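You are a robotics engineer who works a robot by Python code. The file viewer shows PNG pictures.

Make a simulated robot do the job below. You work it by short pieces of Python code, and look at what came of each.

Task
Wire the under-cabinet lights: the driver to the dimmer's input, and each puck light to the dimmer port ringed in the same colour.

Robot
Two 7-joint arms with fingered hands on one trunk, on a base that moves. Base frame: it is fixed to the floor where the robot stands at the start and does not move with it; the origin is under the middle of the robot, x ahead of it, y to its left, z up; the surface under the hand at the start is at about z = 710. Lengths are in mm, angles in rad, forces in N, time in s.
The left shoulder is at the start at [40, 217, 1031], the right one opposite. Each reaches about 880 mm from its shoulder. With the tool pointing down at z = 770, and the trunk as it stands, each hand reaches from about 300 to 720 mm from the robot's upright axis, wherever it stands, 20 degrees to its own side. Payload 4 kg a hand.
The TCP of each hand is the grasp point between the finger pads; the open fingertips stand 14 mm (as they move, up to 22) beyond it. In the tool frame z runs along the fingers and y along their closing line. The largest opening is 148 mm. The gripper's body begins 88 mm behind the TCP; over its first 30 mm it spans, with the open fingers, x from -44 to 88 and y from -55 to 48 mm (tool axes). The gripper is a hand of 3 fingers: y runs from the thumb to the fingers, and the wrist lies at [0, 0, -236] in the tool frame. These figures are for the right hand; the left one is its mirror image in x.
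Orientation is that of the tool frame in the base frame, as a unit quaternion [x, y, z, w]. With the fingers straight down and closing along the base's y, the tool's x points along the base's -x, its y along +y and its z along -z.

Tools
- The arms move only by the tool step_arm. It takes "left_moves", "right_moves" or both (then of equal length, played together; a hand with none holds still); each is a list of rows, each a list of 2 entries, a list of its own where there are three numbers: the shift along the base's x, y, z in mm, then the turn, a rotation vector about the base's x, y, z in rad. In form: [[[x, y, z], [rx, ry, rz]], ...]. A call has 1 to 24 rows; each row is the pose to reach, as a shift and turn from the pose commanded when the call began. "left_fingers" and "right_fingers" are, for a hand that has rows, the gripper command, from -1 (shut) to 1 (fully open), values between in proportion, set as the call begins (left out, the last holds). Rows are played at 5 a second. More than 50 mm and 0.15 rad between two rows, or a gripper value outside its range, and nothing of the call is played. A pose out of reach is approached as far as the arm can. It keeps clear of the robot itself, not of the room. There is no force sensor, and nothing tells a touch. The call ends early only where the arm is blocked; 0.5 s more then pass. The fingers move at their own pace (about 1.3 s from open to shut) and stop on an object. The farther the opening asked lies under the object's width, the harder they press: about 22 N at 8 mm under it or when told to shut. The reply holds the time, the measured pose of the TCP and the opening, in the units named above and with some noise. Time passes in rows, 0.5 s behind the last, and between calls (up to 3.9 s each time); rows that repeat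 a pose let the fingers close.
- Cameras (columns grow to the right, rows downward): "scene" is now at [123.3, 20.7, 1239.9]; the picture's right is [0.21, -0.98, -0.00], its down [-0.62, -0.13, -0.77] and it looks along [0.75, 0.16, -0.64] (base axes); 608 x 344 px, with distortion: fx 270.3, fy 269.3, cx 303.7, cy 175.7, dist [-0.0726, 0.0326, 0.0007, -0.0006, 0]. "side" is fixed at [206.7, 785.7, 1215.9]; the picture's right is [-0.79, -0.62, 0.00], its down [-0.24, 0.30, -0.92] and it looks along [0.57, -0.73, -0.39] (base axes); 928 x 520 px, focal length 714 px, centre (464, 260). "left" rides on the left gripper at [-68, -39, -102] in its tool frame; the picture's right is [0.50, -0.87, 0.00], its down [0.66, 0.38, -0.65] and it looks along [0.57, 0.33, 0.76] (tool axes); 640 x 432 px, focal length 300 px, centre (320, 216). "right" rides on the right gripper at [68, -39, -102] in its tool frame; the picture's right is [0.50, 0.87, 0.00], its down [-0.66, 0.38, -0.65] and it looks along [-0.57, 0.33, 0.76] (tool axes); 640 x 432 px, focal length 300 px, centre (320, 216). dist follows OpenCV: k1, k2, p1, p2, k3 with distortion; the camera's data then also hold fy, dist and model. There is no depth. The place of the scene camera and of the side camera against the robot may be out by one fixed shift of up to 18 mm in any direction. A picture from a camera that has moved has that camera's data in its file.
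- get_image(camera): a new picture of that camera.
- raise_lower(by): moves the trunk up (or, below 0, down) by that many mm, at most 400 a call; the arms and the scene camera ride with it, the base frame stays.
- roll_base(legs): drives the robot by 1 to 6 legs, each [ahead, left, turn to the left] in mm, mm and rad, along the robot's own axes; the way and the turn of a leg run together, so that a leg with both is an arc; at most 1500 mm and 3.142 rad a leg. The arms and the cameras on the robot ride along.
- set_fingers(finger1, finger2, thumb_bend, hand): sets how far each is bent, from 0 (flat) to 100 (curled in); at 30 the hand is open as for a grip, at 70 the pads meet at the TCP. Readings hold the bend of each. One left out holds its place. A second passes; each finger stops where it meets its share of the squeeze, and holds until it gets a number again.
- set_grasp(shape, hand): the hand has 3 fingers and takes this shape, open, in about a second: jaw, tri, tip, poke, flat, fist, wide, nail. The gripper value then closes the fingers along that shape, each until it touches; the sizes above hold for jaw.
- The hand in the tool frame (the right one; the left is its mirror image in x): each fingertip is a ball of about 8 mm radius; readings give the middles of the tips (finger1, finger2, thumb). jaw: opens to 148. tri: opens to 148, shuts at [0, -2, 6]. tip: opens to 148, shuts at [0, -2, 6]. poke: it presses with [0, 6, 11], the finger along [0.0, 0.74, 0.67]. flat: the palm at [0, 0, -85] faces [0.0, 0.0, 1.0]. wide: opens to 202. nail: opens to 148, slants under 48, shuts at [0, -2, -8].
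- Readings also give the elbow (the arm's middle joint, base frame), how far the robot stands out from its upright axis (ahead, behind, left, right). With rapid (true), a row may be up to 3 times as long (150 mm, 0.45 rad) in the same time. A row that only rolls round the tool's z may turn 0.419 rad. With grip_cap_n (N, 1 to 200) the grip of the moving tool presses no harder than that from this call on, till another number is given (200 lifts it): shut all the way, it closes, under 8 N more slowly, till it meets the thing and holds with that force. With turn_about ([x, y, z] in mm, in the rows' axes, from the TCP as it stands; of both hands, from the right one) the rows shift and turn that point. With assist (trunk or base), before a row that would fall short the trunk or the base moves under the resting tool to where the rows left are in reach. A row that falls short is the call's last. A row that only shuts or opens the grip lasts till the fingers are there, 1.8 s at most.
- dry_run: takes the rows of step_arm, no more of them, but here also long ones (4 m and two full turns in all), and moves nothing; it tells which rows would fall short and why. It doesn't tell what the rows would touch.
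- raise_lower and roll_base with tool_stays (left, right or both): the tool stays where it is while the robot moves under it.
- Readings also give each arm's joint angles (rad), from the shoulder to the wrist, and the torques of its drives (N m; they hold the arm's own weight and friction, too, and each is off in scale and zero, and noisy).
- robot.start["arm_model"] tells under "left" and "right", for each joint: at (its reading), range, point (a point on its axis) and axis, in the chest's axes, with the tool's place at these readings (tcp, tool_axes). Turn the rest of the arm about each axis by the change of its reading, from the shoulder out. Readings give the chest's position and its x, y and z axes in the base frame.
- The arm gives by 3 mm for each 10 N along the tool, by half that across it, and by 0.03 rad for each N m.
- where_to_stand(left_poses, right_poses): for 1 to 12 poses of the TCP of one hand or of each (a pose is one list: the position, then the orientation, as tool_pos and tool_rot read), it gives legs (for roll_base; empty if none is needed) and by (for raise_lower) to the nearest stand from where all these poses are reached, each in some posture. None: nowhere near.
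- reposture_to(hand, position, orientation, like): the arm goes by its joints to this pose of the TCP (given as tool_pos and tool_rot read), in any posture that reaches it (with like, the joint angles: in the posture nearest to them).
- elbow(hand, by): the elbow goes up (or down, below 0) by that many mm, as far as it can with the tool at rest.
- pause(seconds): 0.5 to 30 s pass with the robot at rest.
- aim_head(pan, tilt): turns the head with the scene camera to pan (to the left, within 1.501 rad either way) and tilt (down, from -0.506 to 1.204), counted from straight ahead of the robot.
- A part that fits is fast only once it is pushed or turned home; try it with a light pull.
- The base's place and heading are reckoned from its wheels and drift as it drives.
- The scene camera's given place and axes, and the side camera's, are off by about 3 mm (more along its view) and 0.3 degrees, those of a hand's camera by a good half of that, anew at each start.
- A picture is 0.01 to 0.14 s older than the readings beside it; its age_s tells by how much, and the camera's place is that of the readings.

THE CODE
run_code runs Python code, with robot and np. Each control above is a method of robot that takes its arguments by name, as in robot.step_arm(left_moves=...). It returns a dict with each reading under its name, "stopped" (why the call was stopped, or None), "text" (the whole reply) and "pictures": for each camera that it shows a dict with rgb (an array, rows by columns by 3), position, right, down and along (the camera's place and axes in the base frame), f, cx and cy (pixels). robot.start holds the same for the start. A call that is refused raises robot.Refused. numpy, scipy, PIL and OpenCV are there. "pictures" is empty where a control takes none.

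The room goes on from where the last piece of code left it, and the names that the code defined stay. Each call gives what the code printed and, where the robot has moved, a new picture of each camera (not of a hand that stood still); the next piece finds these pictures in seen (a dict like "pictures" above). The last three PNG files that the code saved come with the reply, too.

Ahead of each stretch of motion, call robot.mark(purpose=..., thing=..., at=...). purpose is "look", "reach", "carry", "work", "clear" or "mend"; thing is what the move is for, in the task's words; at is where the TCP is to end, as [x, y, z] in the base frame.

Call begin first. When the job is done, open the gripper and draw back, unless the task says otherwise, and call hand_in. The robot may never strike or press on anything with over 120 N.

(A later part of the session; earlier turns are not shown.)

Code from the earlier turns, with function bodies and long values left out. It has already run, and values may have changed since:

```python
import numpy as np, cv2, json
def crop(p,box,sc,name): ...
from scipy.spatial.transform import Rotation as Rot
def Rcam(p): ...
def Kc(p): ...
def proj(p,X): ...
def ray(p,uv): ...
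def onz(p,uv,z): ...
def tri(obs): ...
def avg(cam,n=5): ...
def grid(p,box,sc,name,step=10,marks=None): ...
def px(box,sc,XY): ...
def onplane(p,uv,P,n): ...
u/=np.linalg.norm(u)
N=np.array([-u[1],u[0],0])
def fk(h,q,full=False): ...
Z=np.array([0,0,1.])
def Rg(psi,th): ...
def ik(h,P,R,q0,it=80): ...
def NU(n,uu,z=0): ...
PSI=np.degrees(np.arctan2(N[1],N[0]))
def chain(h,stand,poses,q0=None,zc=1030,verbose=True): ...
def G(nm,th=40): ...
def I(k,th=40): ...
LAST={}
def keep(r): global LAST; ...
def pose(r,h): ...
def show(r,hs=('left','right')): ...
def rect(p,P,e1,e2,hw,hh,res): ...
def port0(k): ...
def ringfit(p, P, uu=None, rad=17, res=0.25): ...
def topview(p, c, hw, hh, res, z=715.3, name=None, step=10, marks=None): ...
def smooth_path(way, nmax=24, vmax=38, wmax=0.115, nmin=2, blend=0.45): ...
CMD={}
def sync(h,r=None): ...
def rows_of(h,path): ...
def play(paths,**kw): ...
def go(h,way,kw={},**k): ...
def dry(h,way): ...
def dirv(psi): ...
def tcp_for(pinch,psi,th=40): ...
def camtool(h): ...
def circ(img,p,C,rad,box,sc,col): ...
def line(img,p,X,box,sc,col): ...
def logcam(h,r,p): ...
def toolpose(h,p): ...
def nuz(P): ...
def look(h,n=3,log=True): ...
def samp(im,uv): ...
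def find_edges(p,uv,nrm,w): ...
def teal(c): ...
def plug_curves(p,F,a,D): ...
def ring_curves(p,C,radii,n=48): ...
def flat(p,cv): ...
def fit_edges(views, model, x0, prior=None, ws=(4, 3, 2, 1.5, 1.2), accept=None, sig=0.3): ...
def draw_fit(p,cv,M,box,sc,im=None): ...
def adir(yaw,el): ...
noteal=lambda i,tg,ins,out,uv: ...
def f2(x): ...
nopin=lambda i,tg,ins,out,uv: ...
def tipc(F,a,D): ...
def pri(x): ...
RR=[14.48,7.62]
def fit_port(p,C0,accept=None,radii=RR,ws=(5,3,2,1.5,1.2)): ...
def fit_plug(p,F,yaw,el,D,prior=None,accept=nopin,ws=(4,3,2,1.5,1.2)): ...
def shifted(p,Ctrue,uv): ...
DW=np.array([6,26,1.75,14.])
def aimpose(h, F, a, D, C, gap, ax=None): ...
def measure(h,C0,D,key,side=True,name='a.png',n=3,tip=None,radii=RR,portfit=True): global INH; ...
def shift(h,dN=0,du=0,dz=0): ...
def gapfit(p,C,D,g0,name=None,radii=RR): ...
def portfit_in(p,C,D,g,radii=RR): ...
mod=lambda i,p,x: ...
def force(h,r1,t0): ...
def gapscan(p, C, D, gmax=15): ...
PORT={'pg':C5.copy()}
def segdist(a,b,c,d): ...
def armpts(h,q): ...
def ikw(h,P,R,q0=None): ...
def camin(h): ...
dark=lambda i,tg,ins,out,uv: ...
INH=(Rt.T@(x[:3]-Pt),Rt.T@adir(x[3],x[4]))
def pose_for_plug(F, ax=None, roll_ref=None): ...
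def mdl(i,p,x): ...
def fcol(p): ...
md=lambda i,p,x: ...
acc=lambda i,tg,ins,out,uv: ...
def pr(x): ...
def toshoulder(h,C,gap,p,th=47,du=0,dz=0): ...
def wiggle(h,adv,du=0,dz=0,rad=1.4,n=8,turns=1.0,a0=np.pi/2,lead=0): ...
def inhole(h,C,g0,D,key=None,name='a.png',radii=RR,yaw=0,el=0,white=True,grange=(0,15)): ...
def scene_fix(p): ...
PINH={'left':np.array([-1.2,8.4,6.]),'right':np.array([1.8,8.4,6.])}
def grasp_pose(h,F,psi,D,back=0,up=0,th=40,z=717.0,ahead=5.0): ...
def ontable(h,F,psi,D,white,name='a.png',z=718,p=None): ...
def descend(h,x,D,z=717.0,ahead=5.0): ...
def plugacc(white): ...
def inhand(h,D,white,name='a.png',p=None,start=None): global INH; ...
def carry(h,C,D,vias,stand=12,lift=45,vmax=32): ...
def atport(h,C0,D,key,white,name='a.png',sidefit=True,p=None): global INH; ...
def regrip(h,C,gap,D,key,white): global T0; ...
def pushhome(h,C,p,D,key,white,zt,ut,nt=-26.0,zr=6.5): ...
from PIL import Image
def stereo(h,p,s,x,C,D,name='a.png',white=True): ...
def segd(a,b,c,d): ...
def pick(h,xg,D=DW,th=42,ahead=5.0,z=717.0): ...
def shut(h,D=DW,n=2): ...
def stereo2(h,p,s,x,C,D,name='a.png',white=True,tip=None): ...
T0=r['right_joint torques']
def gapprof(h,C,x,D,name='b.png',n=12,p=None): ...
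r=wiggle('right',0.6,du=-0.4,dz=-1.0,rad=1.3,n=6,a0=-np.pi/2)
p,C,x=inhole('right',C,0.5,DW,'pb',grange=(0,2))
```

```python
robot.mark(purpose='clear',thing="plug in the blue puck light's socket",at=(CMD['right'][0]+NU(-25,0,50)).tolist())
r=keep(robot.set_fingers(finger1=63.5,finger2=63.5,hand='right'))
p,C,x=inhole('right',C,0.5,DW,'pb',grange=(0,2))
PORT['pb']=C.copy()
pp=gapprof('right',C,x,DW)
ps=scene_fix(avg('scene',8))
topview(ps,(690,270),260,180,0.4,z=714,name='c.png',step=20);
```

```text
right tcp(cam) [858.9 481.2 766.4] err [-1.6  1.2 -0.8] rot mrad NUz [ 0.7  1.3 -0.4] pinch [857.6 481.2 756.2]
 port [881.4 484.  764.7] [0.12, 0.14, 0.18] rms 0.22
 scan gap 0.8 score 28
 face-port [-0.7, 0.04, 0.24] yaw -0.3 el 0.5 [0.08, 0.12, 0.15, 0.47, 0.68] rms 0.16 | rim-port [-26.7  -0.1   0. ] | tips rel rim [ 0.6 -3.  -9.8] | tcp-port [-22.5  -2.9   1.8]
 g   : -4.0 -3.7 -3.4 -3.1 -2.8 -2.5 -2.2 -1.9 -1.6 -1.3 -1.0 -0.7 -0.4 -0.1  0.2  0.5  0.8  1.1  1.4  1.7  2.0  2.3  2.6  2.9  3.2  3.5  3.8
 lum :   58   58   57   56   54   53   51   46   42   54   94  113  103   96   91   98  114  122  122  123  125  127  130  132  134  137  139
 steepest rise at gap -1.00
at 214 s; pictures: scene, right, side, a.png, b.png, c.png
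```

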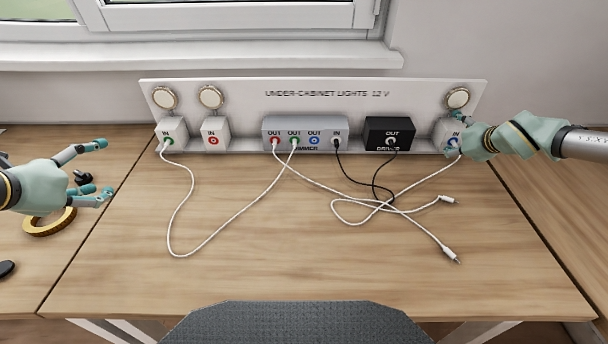

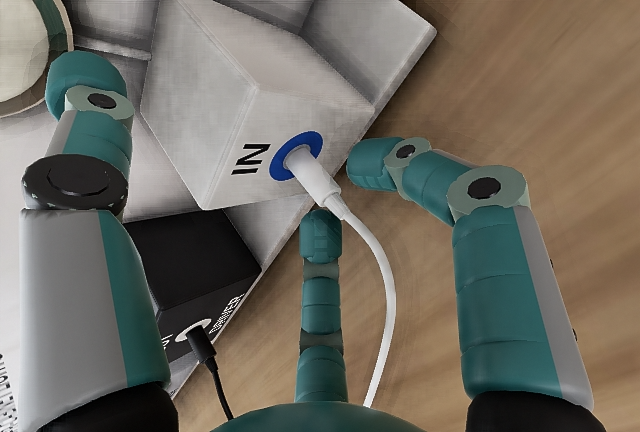

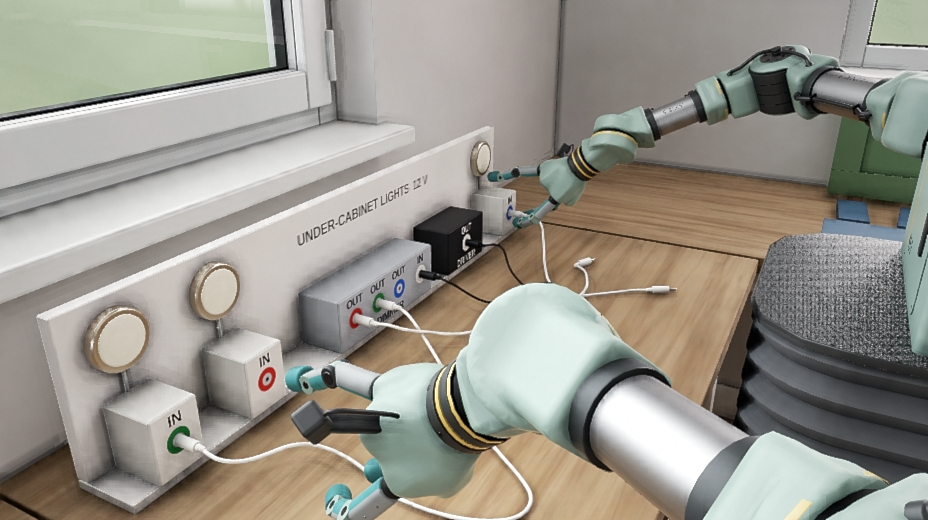

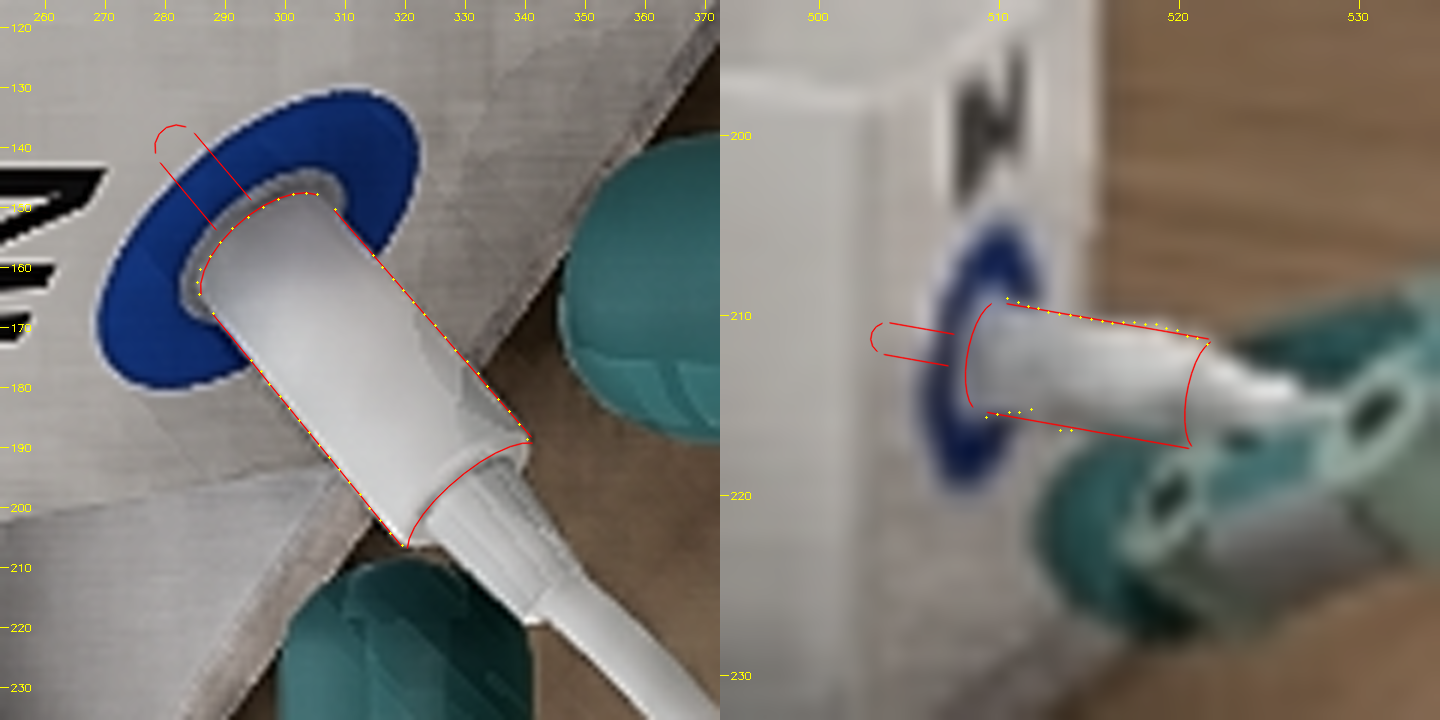

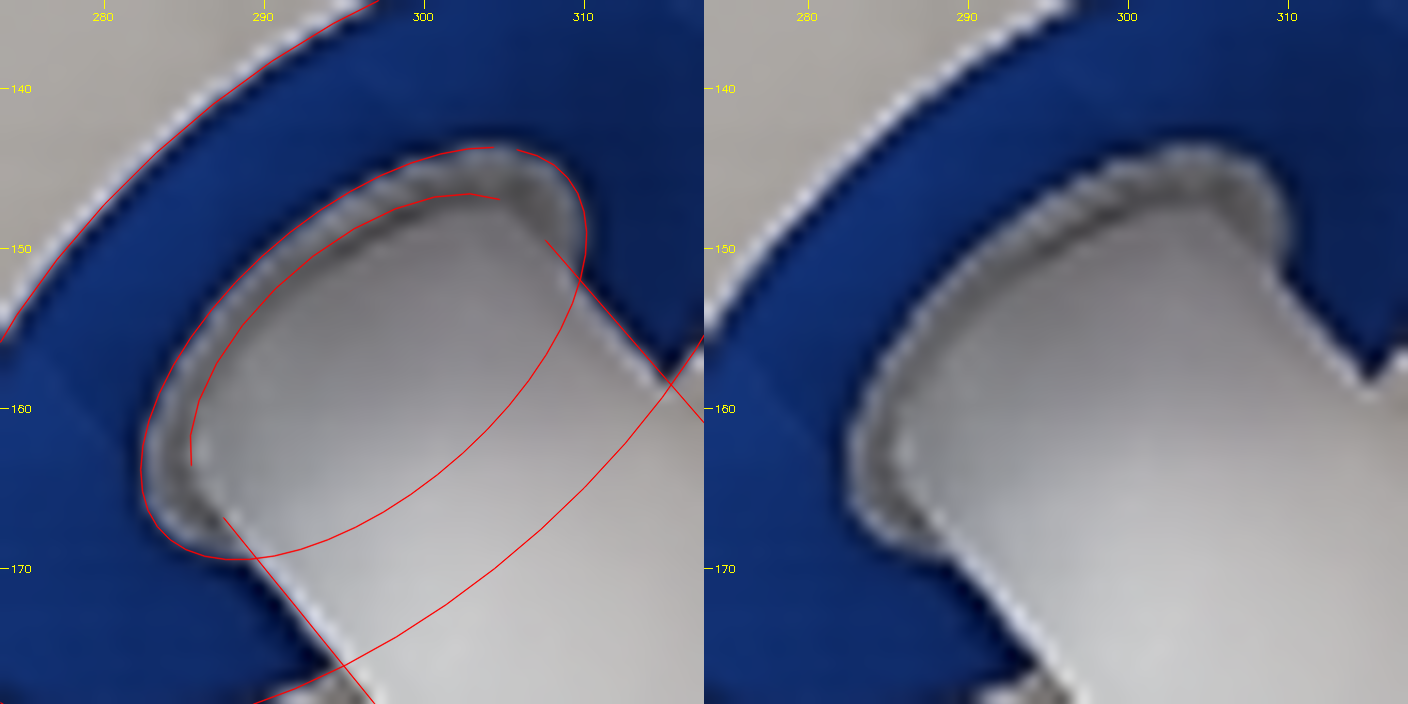

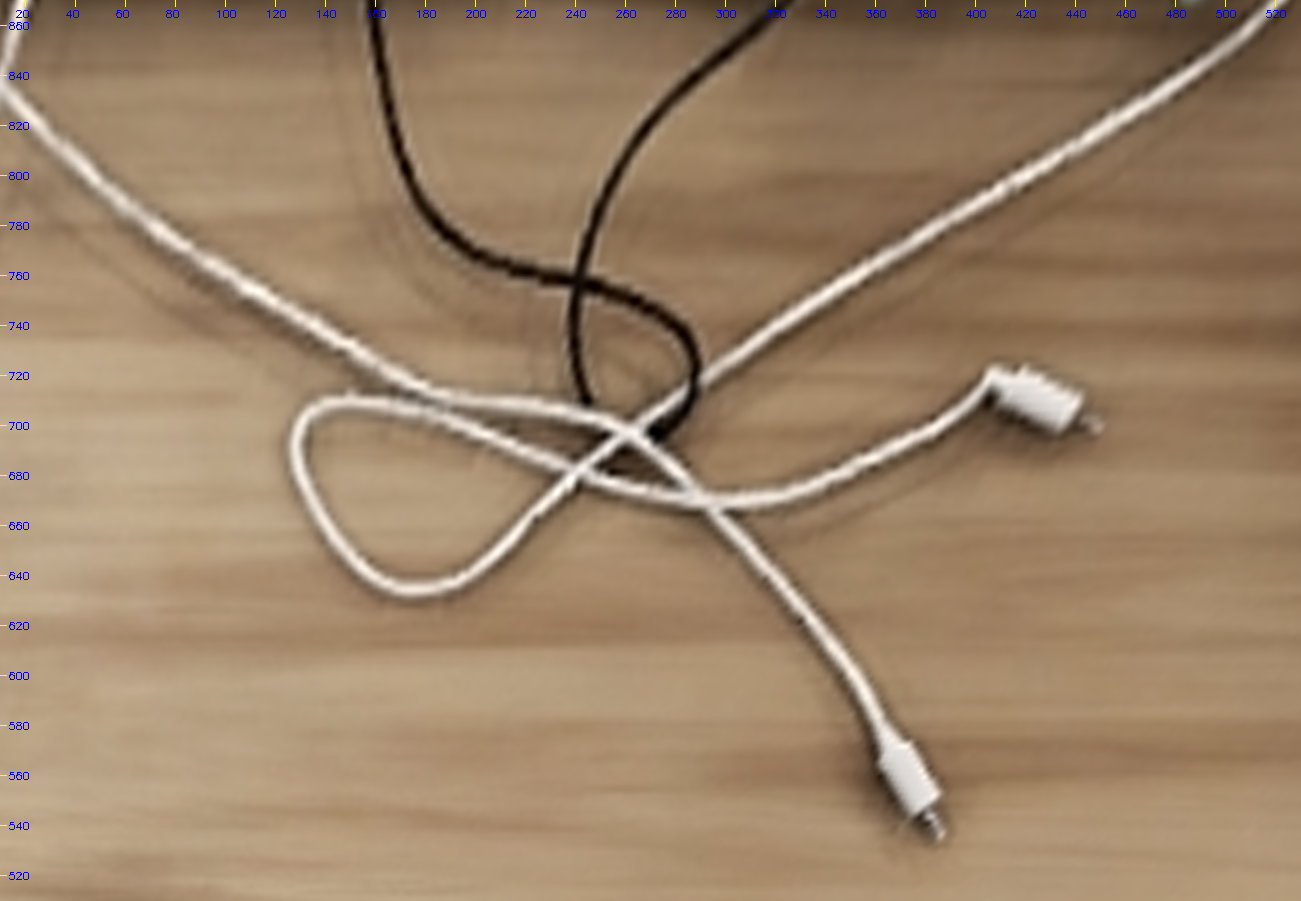

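```python
print(LAST['stands out'],LAST['robot x, y, heading'],LAST['trunk travel left (down, up)'])
def pq(t): return list(map(float,t[0]))+list(map(float,Rot.from_matrix(t[1]).as_quat()))
FB2=NU(700,421,717); psB2=-103; FT2=NU(507,327,717); psT2=-134; FA2=NU(546,369,717); psA2=-142
Cpr=NU(886,-197,764); Cdb=NU(885,89,764)
poses=[('A2',*grasp_pose('right',FA2,psA2,DW,th=42)),('hi',*tcp_for(NU(620,150,930),-50,42)),('pr1',*tcp_for(Cpr-N*30,PSI,40)),('pr2',Cpr+NU(-24,-2,7),Rg(PSI,47)),('pr3',Cpr+NU(-42,-2,4),Rg(PSI,47)),
('B2T',*grasp_pose('right',FT2,psT2,DW,th=42)),('db1',*tcp_for(Cdb-N*30,PSI,40)),('db2',Cdb+NU(-24,-2,7),Rg(PSI,47))]
for uu in (-70,-100,-130):
    print('base u',uu); q0=ikw('right',*grasp_pose('right',FA2,psA2,DW,th=42))[0]
    chain('right',(154,uu,10.5),poses,q0=q0,zc=1031)
print(robot.where_to_stand(right_poses=[pq((P,R)) for n_,P,R in poses])['text'])
```

```text
[775.0, 276.0, 649.0, 569.0] [161.2, -22.5, 0.183] [-200.0, 305.0]
base u -70
right A2 err 0.0 0.000 q [1.62, 0.79, -2.13, 1.37, -2.21, 2.27, 2.36] elbow [ 537.5 -295.8 1030.6] wrist [ 743.7 -157.6  902.2]
right hi err 0.0 0.000 q [2.25, 0.38, -2.13, 2.11, -2.23, 2.05, 1.88] elbow [ 519.3 -166.9 1238.9] wrist [ 536.9   83.1 1115.2]
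right pr1 err 0.0 0.000 q [1.58, -0.28, -1.98, 0.79, -2.3, 1.18, 1.0] elbow [ 537.1   79.5 1023.1] wrist [660.1 320.9 954.5]
right pr2 err 0.0 0.000 q [1.58, -0.27, -2.07, 0.89, -2.44, 1.14, 1.23] elbow [ 538.7   76.8 1022.9] wrist [642.6 319.8 931.7]
right pr3 err 0.0 0.000 q [1.61, -0.26, -2.1, 1.0, -2.47, 1.18, 1.32] elbow [ 542.5   70.4 1032.4] wrist [624.9 316.5 928.7]
right B2T err 0.0 0.000 q [1.62, 0.82, -2.09, 1.69, -2.25, 2.27, 2.54] elbow [ 532.8 -303.5 1030.9] wrist [ 681.5 -104.9  902.2]
right db1 err 0.0 0.000 q [1.69, 0.47, -2.04, 1.5, -2.46, 1.04, 1.11] elbow [ 580.  -184.5 1059.1] wrist [710.5  39.4 954.5]
right db2 err 0.0 0.000 q [1.65, 0.48, -2.05, 1.56, -2.71, 1.05, 1.29] elbow [ 579.6 -189.7 1047.1] wrist [693.   38.2 931.7]
base u -100
right A2 err 0.0 0.000 q [1.62, 0.82, -2.15, 1.32, -2.23, 2.26, 2.29] elbow [ 525.9 -276.3 1031.1] wrist [ 743.7 -157.6  902.2]
right hi err 0.0 0.000 q [2.26, 0.46, -2.16, 2.15, -2.27, 2.06, 1.84] elbow [ 509.2 -168.1 1234.5] wrist [ 536.9   83.1 1115.2]
right pr1 err 0.0 0.000 q [1.61, -0.18, -2.01, 0.94, -2.31, 1.17, 1.08] elbow [ 548.5   77.9 1035.6] wrist [660.1 320.9 954.5]
right pr2 err 0.0 0.000 q [1.62, -0.19, -2.1, 1.03, -2.46, 1.14, 1.3] elbow [ 548.3   78.2 1036. ] wrist [642.6 319.8 931.7]
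right pr3 err 0.0 0.000 q [1.65, -0.18, -2.12, 1.13, -2.5, 1.17, 1.38] elbow [ 550.3   73.5 1044.8] wrist [624.9 316.5 928.7]
right B2T err 0.0 0.000 q [1.64, 0.86, -2.12, 1.66, -2.27, 2.26, 2.47] elbow [ 517.7 -288.6 1034.5] wrist [ 681.5 -104.9  902.2]
right db1 err 0.0 0.000 q [1.68, 0.53, -2.02, 1.51, -2.45, 1.02, 1.06] elbow [ 568.8 -179.3 1055.5] wrist [710.5  39.4 954.5]
right db2 err 0.0 0.000 q [1.63, 0.56, -2.01, 1.58, -2.71, 1.03, 1.23] elbow [ 567.3 -186.8 1039.8] wrist [693.   38.2 931.7]
base u -130
right A2 err 0.0 0.000 q [1.62, 0.85, -2.16, 1.26, -2.25, 2.25, 2.21] elbow [ 515.2 -254.9 1030.3] wrist [ 743.7 -157.6  902.2]
right hi err 0.0 0.000 q [2.27, 0.55, -2.19, 2.17, -2.33, 2.07, 1.79] elbow [ 496.9 -169.2 1228.6] wrist [ 536.9   83.1 1115.2]
right pr1 err 0.0 0.000 q [1.64, -0.1, -2.03, 1.06, -2.33, 1.16, 1.13] elbow [ 555.1   78.4 1045.3] wrist [660.1 320.9 954.5]
right pr2 err 0.0 0.000 q [1.65, -0.11, -2.12, 1.14, -2.49, 1.13, 1.36] elbow [ 554.1   80.7 1046.4] wrist [642.6 319.8 931.7]
right pr3 err 0.0 0.000 q [1.67, -0.1, -2.15, 1.24, -2.52, 1.16, 1.43] elbow [ 555.1   77.  1054.6] wrist [624.9 316.5 928.7]
right B2T err 0.0 0.000 q [1.65, 0.91, -2.15, 1.62, -2.3, 2.25, 2.4] elbow [ 502.7 -272.2 1036.9] wrist [ 681.5 -104.9  902.2]
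right db1 err 0.0 0.000 q [1.67, 0.6, -2.0, 1.51, -2.44, 0.99, 1.0] elbow [ 556.4 -172.6 1051.5] wrist [710.5  39.4 954.5]
right db2 err 0.0 0.000 q [1.6, 0.63, -1.97, 1.58, -2.7, 1.01, 1.16] elbow [ 553.4 -182.1 1032.2] wrist [693.   38.2 931.7]
legs: [[75.0, 225.0, 0.0]]
by: -200.0
at 214 s; pictures: scene, side
```

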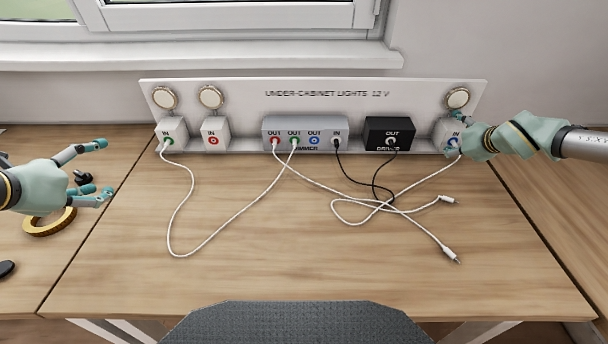

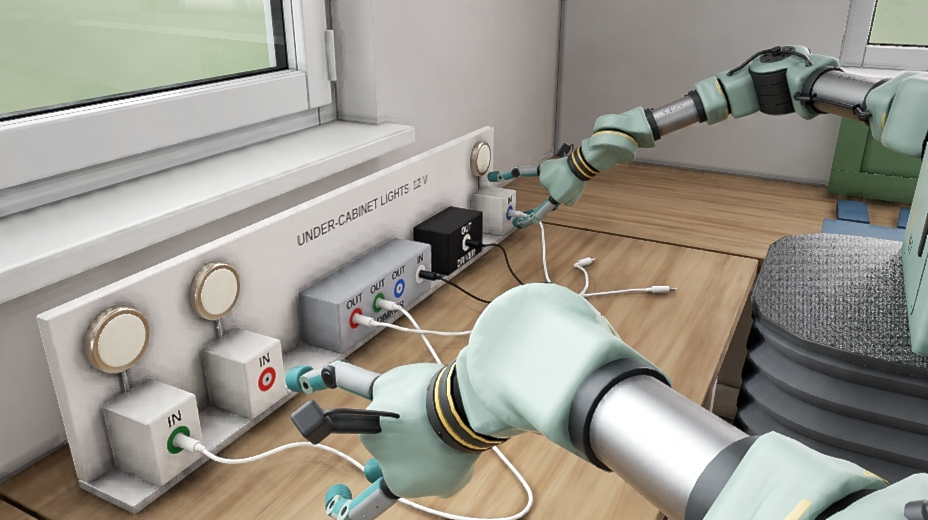

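```python
sh=lambda t:(t[0]+180*u,t[1])
dry('right',[shift('right',-8,0,55),sh(grasp_pose('right',FA2,psA2,DW,32,35,th=42)),sh(grasp_pose('right',FA2,psA2,DW,th=42)),sh(grasp_pose('right',FT2,psT2,DW,32,35,th=42)),sh(grasp_pose('right',FT2,psT2,DW,th=42))])
pre=grasp_pose('right',FB2,psB2,DW,34,35,th=42)
robot.mark(purpose='reach',thing="loose plug of the long cable, which lies over the short cable",at=grasp_pose('right',FB2,psB2,DW,th=42)[0].tolist())
way=[shift('right',-10,0,58),tcp_for(NU(745,420,825),-55,44),pre]
pth=smooth_path([CMD['right']]+way,vmax=35,wmax=0.14); print(len(pth))
print([(nuz(q[0]+q[1]@np.array([0.7,-87.3,4.4]))).round().tolist() for q in pth[:8]])
r=play({'right':pth})
p=look('right',4)
xg=ontable('right',FB2,psB2,DW,True,p=p)
topview(p,(680,340),130,110,0.3,z=716,step=20,name='b.png');
```

```text
every row is in reach
right fingertips at the last pose, as now bent (base frame): [[593.0, -379.0, 716.0], [620.0, -406.0, 715.0], [556.0, -444.0, 782.0]]
18
[[921.0, 481.0, 841.0], [916.0, 481.0, 867.0], [901.0, 482.0, 881.0], [886.0, 484.0, 886.0], [872.0, 485.0, 888.0], [856.0, 486.0, 889.0], [840.0, 487.0, 890.0], [823.0, 487.0, 890.0]]
right at [ 777.7 -236.4  762. ] NUz [722.5 372.3 762. ] err NUz [-0.  -0.9 -0.1] rot mrad [-4.1 -0.1  1.7] t 218.2
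right tcp(cam) [722.4 372.8 761.3] err [-0.1 -0.4 -0.8] rot mrad NUz [-1.1 -0.9  1.8] pinch [723.3 370.8 751.2]
 plug [700.2 426.9 717.5] [-104.58, 0.66] [0.14, 0.36, 0.43, 0.3, 0.48] rms 0.13 n 61
at 218 s; pictures: scene, right, side, a.png, b.png
```

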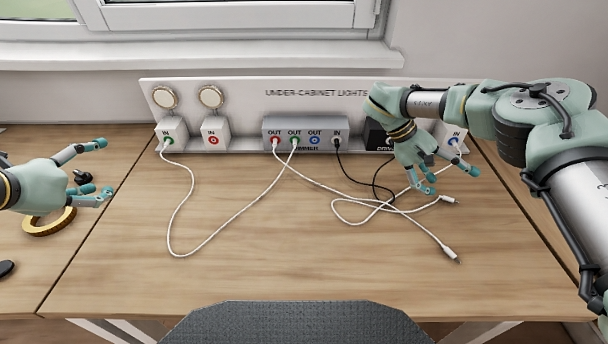

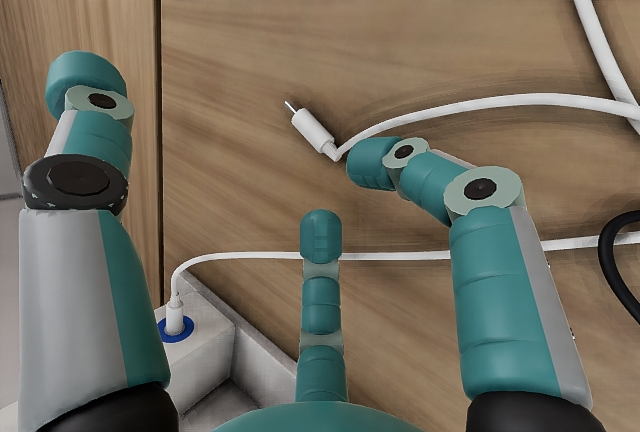

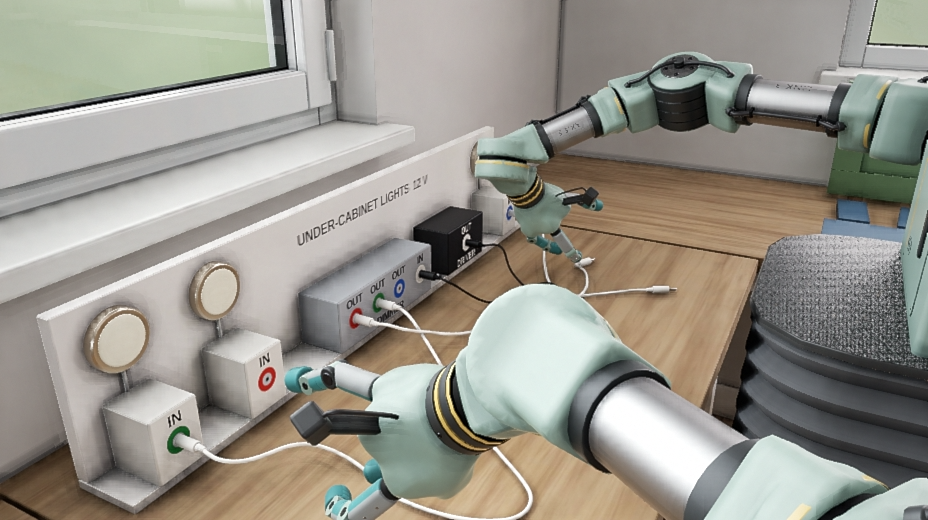

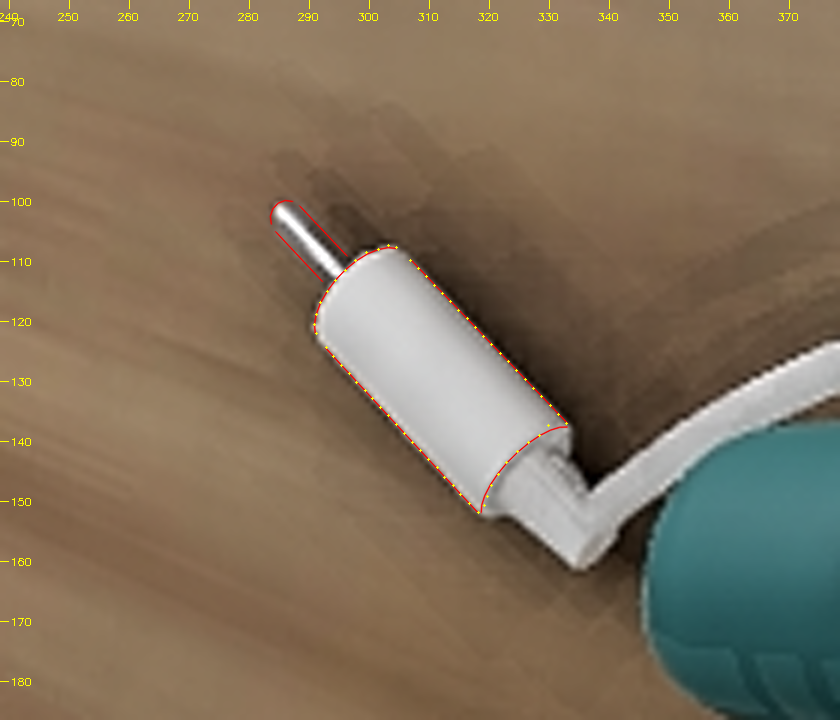

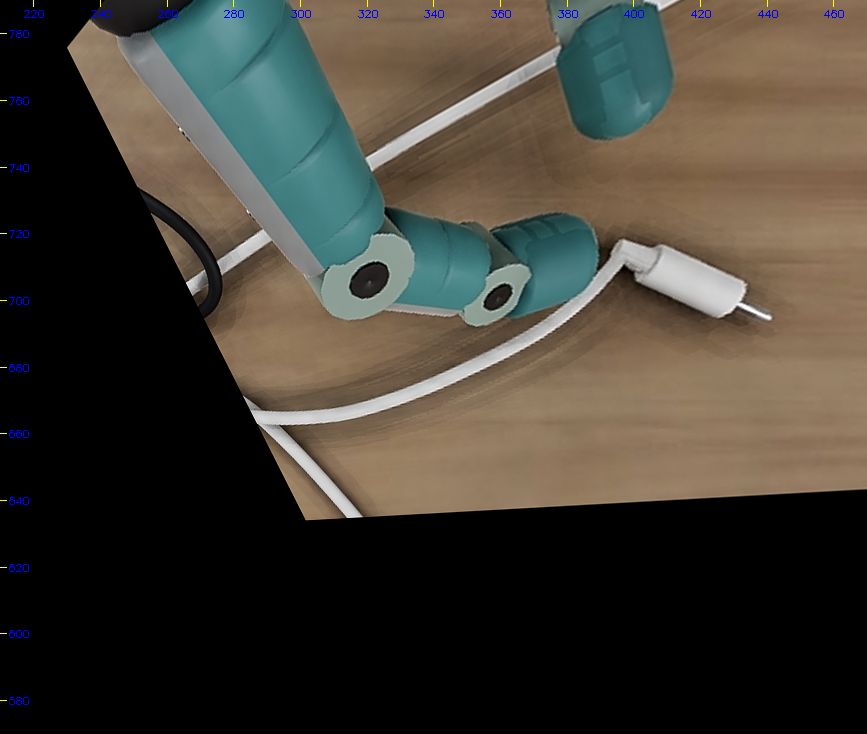

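```python
h='right'
r=go(h,[grasp_pose(h,xg[:3],xg[3],DW,1,17,th=42,ahead=6),grasp_pose(h,xg[:3],xg[3],DW,th=42,ahead=6)],vmax=16)
p=look(h,2); Pt,Rt=toolpose(h,p); d=dirv(xg[3]); l=dirv(xg[3]+90); pin=Pt+Rt@PINH[h]-xg[:3]; e=(pin@d,pin@l,pin[2]); print(e)
xg2=ontable(h,xg[:3],xg[3],DW,True,p=p,name='b.png')
if abs(e[0]+20)<2.6 and abs(e[1])<3 and e[2]<2.5 and np.linalg.norm(xg2[:2]-xg[:2])<3.5: p,x,M=shut('right')
```

```text
right at [ 772.6 -275.4  729. ] NUz [710.5 409.8 729. ] err NUz [ 1.2 -1.8  1.9] rot mrad [-1.3 -2.3  1.9] t 219.9
right tcp(cam) [710.5 410.6 729.1] err [ 1.2 -1.   2. ] rot mrad NUz [-5.7  3.9  1.8] pinch [711.5 408.6 719. ]
(np.float64(-21.343613833265174), np.float64(0.7284919295260476), np.float64(1.45318999293886))
 plug [700.6 427.3 718.8] [-104.18, 0.12] [0.12, 0.22, 0.28, 0.36, 0.5] rms 0.11 n 57
[[11.6, 4.0, 5.7], [-10.2, 2.7, 3.9]] [69.0, 70.0, 30.0]
[[11.0, -0.5, 3.3], [-10.6, 0.7, 2.8]] [70.0, 71.0, 30.0]
right tcp(cam) [710.2 410.9 725.3] err [ 0.9 -0.7 -1.7] rot mrad NUz [-4.8 -1.3  0.2] pinch [711.2 408.9 715.2]
 plug [698.  430.1 723.2] dyaw 2.8 del 0.1 [0.22, 0.49, 0.53, 0.74, 0.93] rms 0.26 inhand [  3.  -15.3  16.8] tips behind face 20.5 above 0.6 col 310.5
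at 222 s; pictures: scene, right, side, b.png, a.png
```

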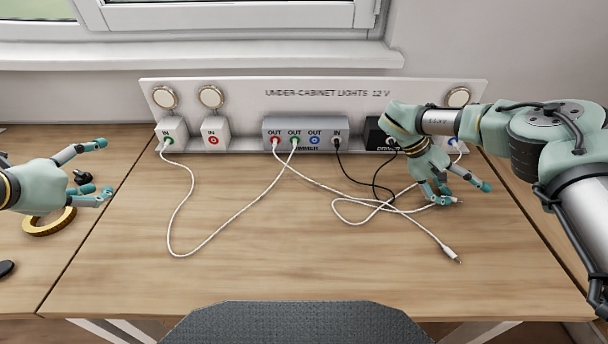

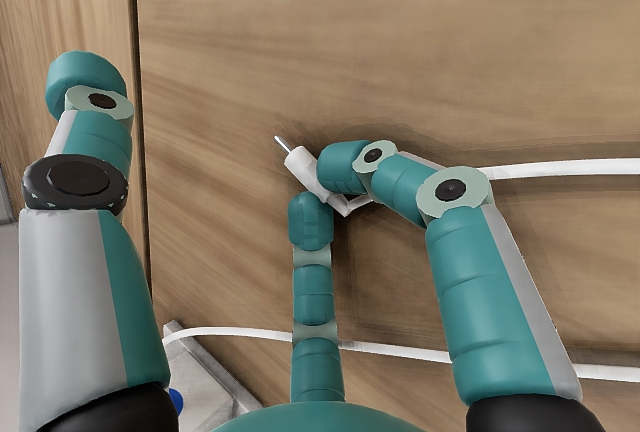

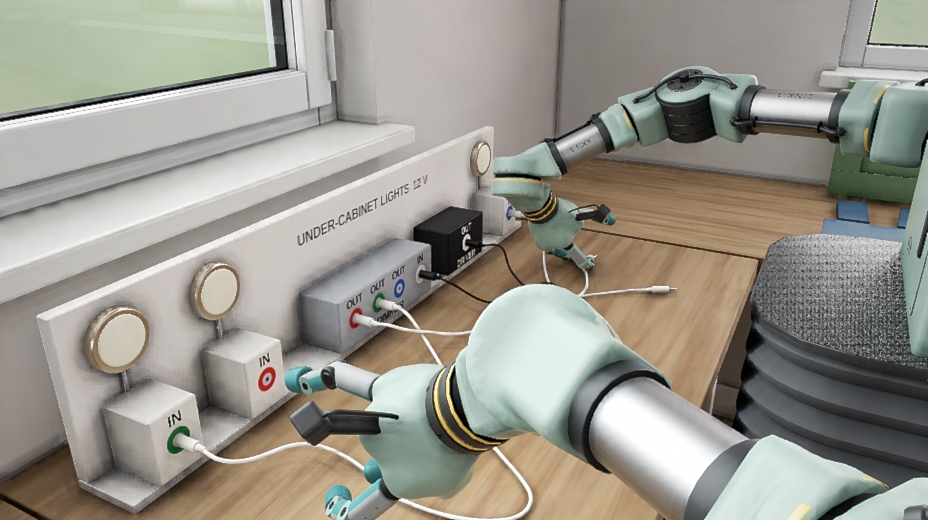

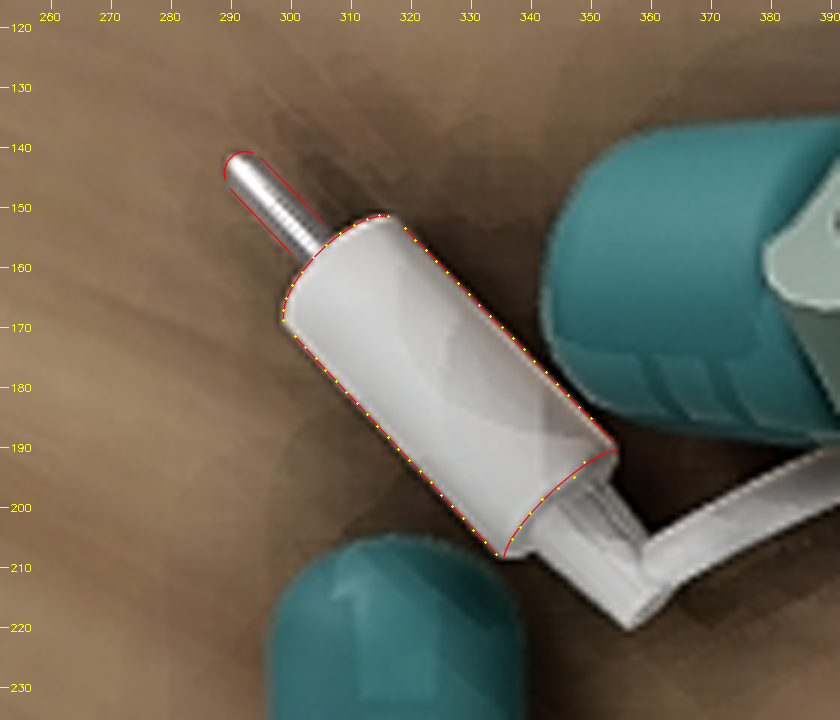

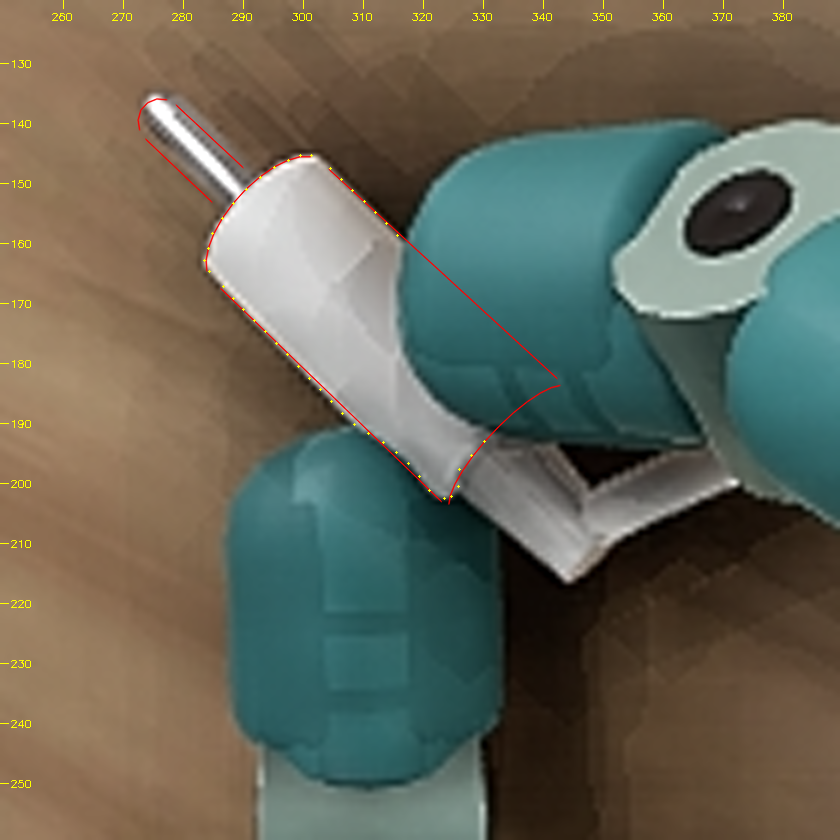

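```python
FT2=NU(495,284,717); psT2=-138
endT=grasp_pose('right',FT2,psT2,DW,th=42,z=717.8,ahead=6)
robot.mark(purpose='carry',thing="loose plug of the long cable, off the short cable",at=endT[0].tolist())
way=[(CMD['right'][0]+NU(-5,-6,55),CMD['right'][1]),tcp_for(NU(600,372,785),-120,42),grasp_pose('right',FT2,psT2,DW,10,45,th=42,ahead=6),endT]
pth=smooth_path([CMD['right']]+way,vmax=26); idx=np.linspace(0,len(pth)-1,min(len(pth),24)).round().astype(int)
rr=robot.dry_run(right_moves=rows_of('right',[pth[i] for i in idx])); print(rr['text'])
if 'every row is in reach' in rr['text']:
    r=play({'right':pth})
    p,x,M=inhand('right',DW,True,start=INH)
    ps=scene_fix(avg('scene',6))
    t1=topview(p,(620,260),170,170,0.45,z=714,step=20); t2=topview(ps,(620,260),170,170,0.45,z=714,step=20)
    Image.fromarray(np.hstack([t1,t2])).save('c.png')
```

```text
every row is in reach
right fingertips at the last pose, as now bent (base frame): [[542.0, -173.0, 725.0], [557.0, -189.0, 726.0], [501.0, -225.0, 782.0]]
right at [ 551.5 -179.7  726.7] NUz [510.2 275.9 726.7] err NUz [-0.9 -0.3 -1.2] rot mrad [-3.3 -3.1 -1.5] t 225.7
right tcp(cam) [509.5 276.3 726.7] err [-1.6  0.1 -1.1] rot mrad NUz [-4.6  2.3 -1.4] pinch [511.4 275.2 716.7]
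 plug [488.7 285.2 724.3] dyaw -1.8 del -0.1 [0.12, 0.51, 0.5, 0.88, 1.05] rms 0.27 inhand [  3.3 -15.1  16.8] tips behind face 20.8 above 1.2 col 310.5
at 226 s; pictures: scene, right, side, a.png, c.png
```

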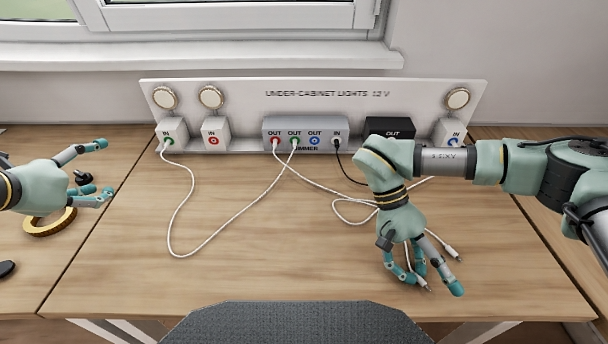

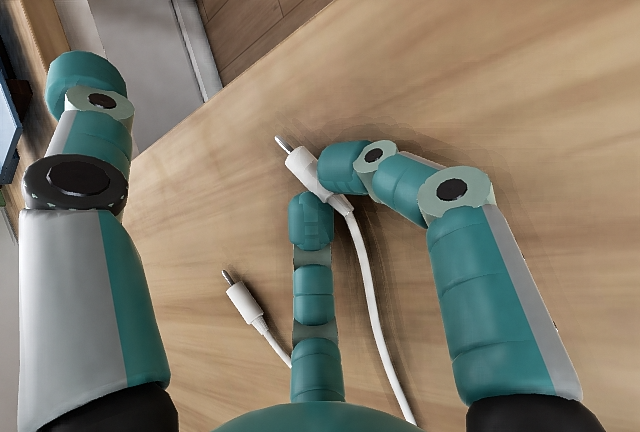

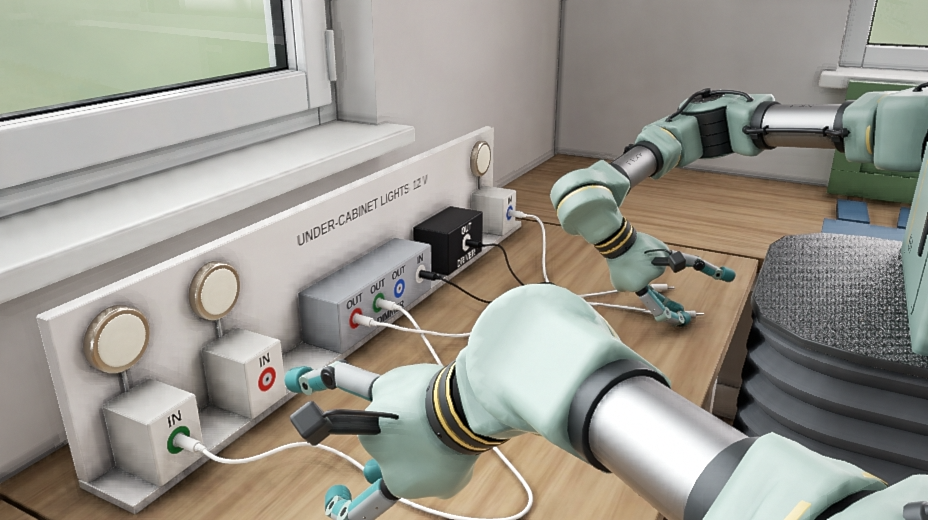

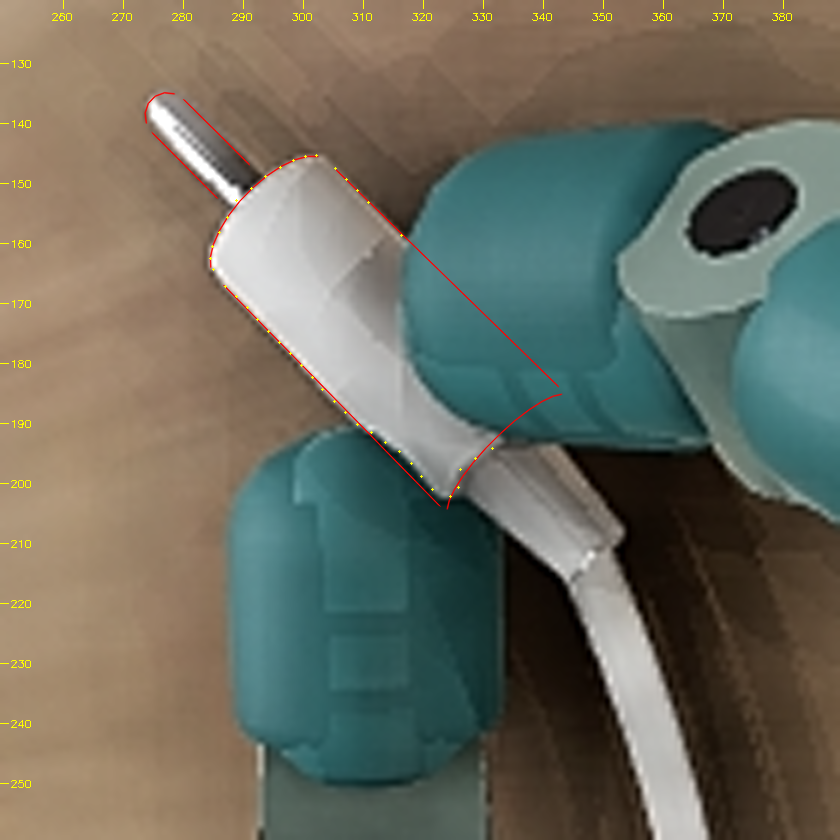

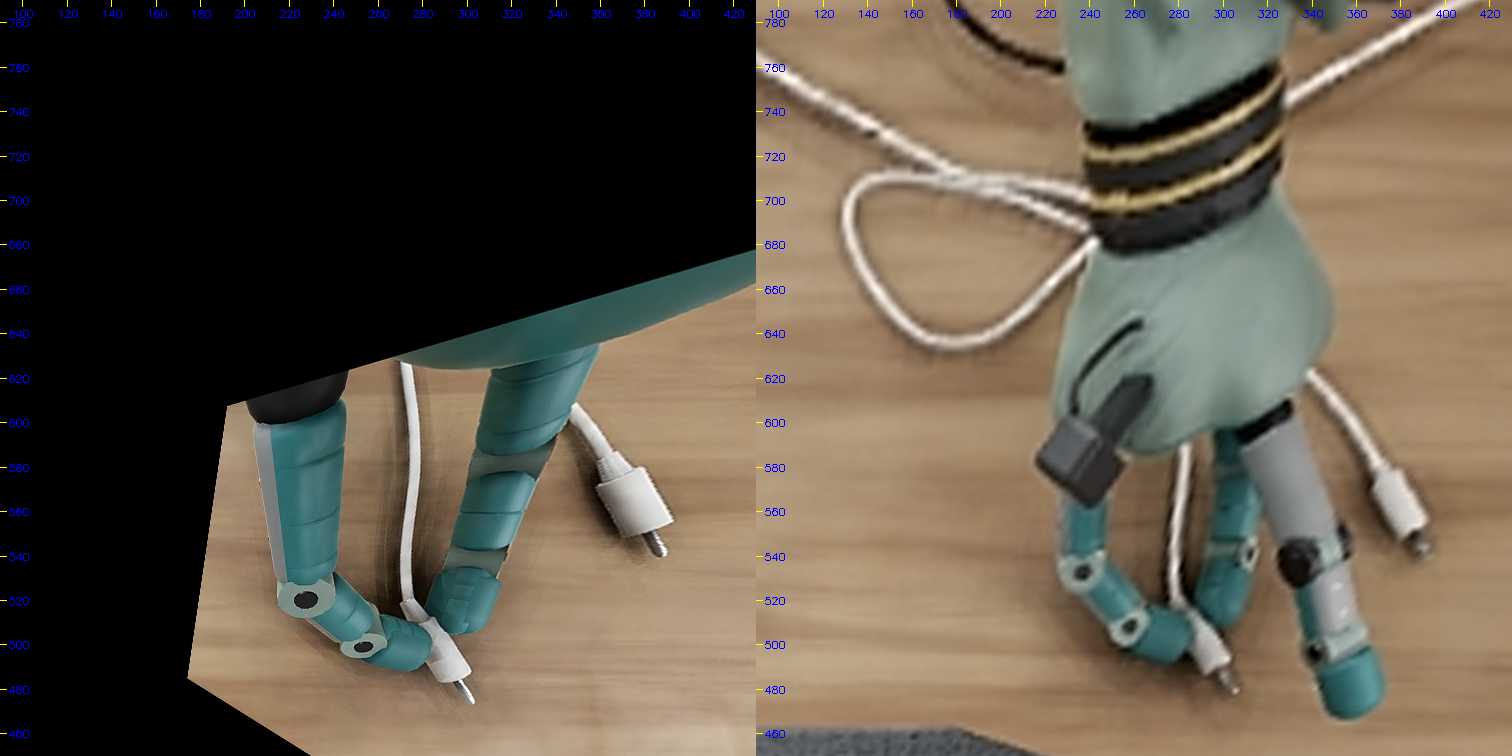

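```python
robot.mark(purpose='clear',thing="loose plug of the long cable",at=(CMD['right'][0]+Z*45).tolist())
r=keep(robot.set_fingers(finger1=63.5,finger2=63.5,hand='right'))
p=look('right',3)
xB2=ontable('right',NU(490,284,717),-140,DW,True,p=p,name='b.png')
FA2=NU(555,379,717); psA2=-139
xA2=ontable('right',FA2,psA2,DW,True,p=p,name='b.png')
pre=grasp_pose('right',FA2,psA2,DW,34,37,th=42)
robot.mark(purpose='reach',thing="last plug of the short cable, for the red puck light",at=grasp_pose('right',FA2,psA2,DW,th=42)[0].tolist())
r=go('right',[shift('right',3,2,48),pre],vmax=28)
ps=scene_fix(avg('scene',6)); topview(ps,(650,260),220,190,0.4,z=714,step=20,name='c.png')
robot.mark(purpose='look',thing="room to the left, for a step sideways",at=CMD['right'][0].tolist())
r=keep(robot.aim_head(pan=1.25,tilt=0.6))
pl=avg('scene',2); Image.fromarray(pl['rgb'].astype(np.uint8)).resize((1216,688),Image.LANCZOS).save('a.png')
```

```text
right tcp(cam) [510.3 276.4 729.8] err [-0.8  0.2  1.9] rot mrad NUz [-2.5  1.4 -4.5] pinch [512.2 275.3 719.7]
 plug [490.8 288.3 718.6] [-143.73, 0.82] [0.15, 0.34, 0.42, 0.63, 0.75] rms 0.21 n 31
 plug [551.2 375.6 718.6] [-140.68, 0.19] [0.32, 0.77, 0.48, 1.27, 0.75] rms 0.15 n 36
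right at [ 654.5 -240.2  764.6] NUz [600.7 353.9 764.6] err NUz [-0.6  0.3  0.5] rot mrad [-4.3 -1.7  6.3] t 229.4
at 231 s; pictures: scene, right, side, b.png, c.png, a.png
```

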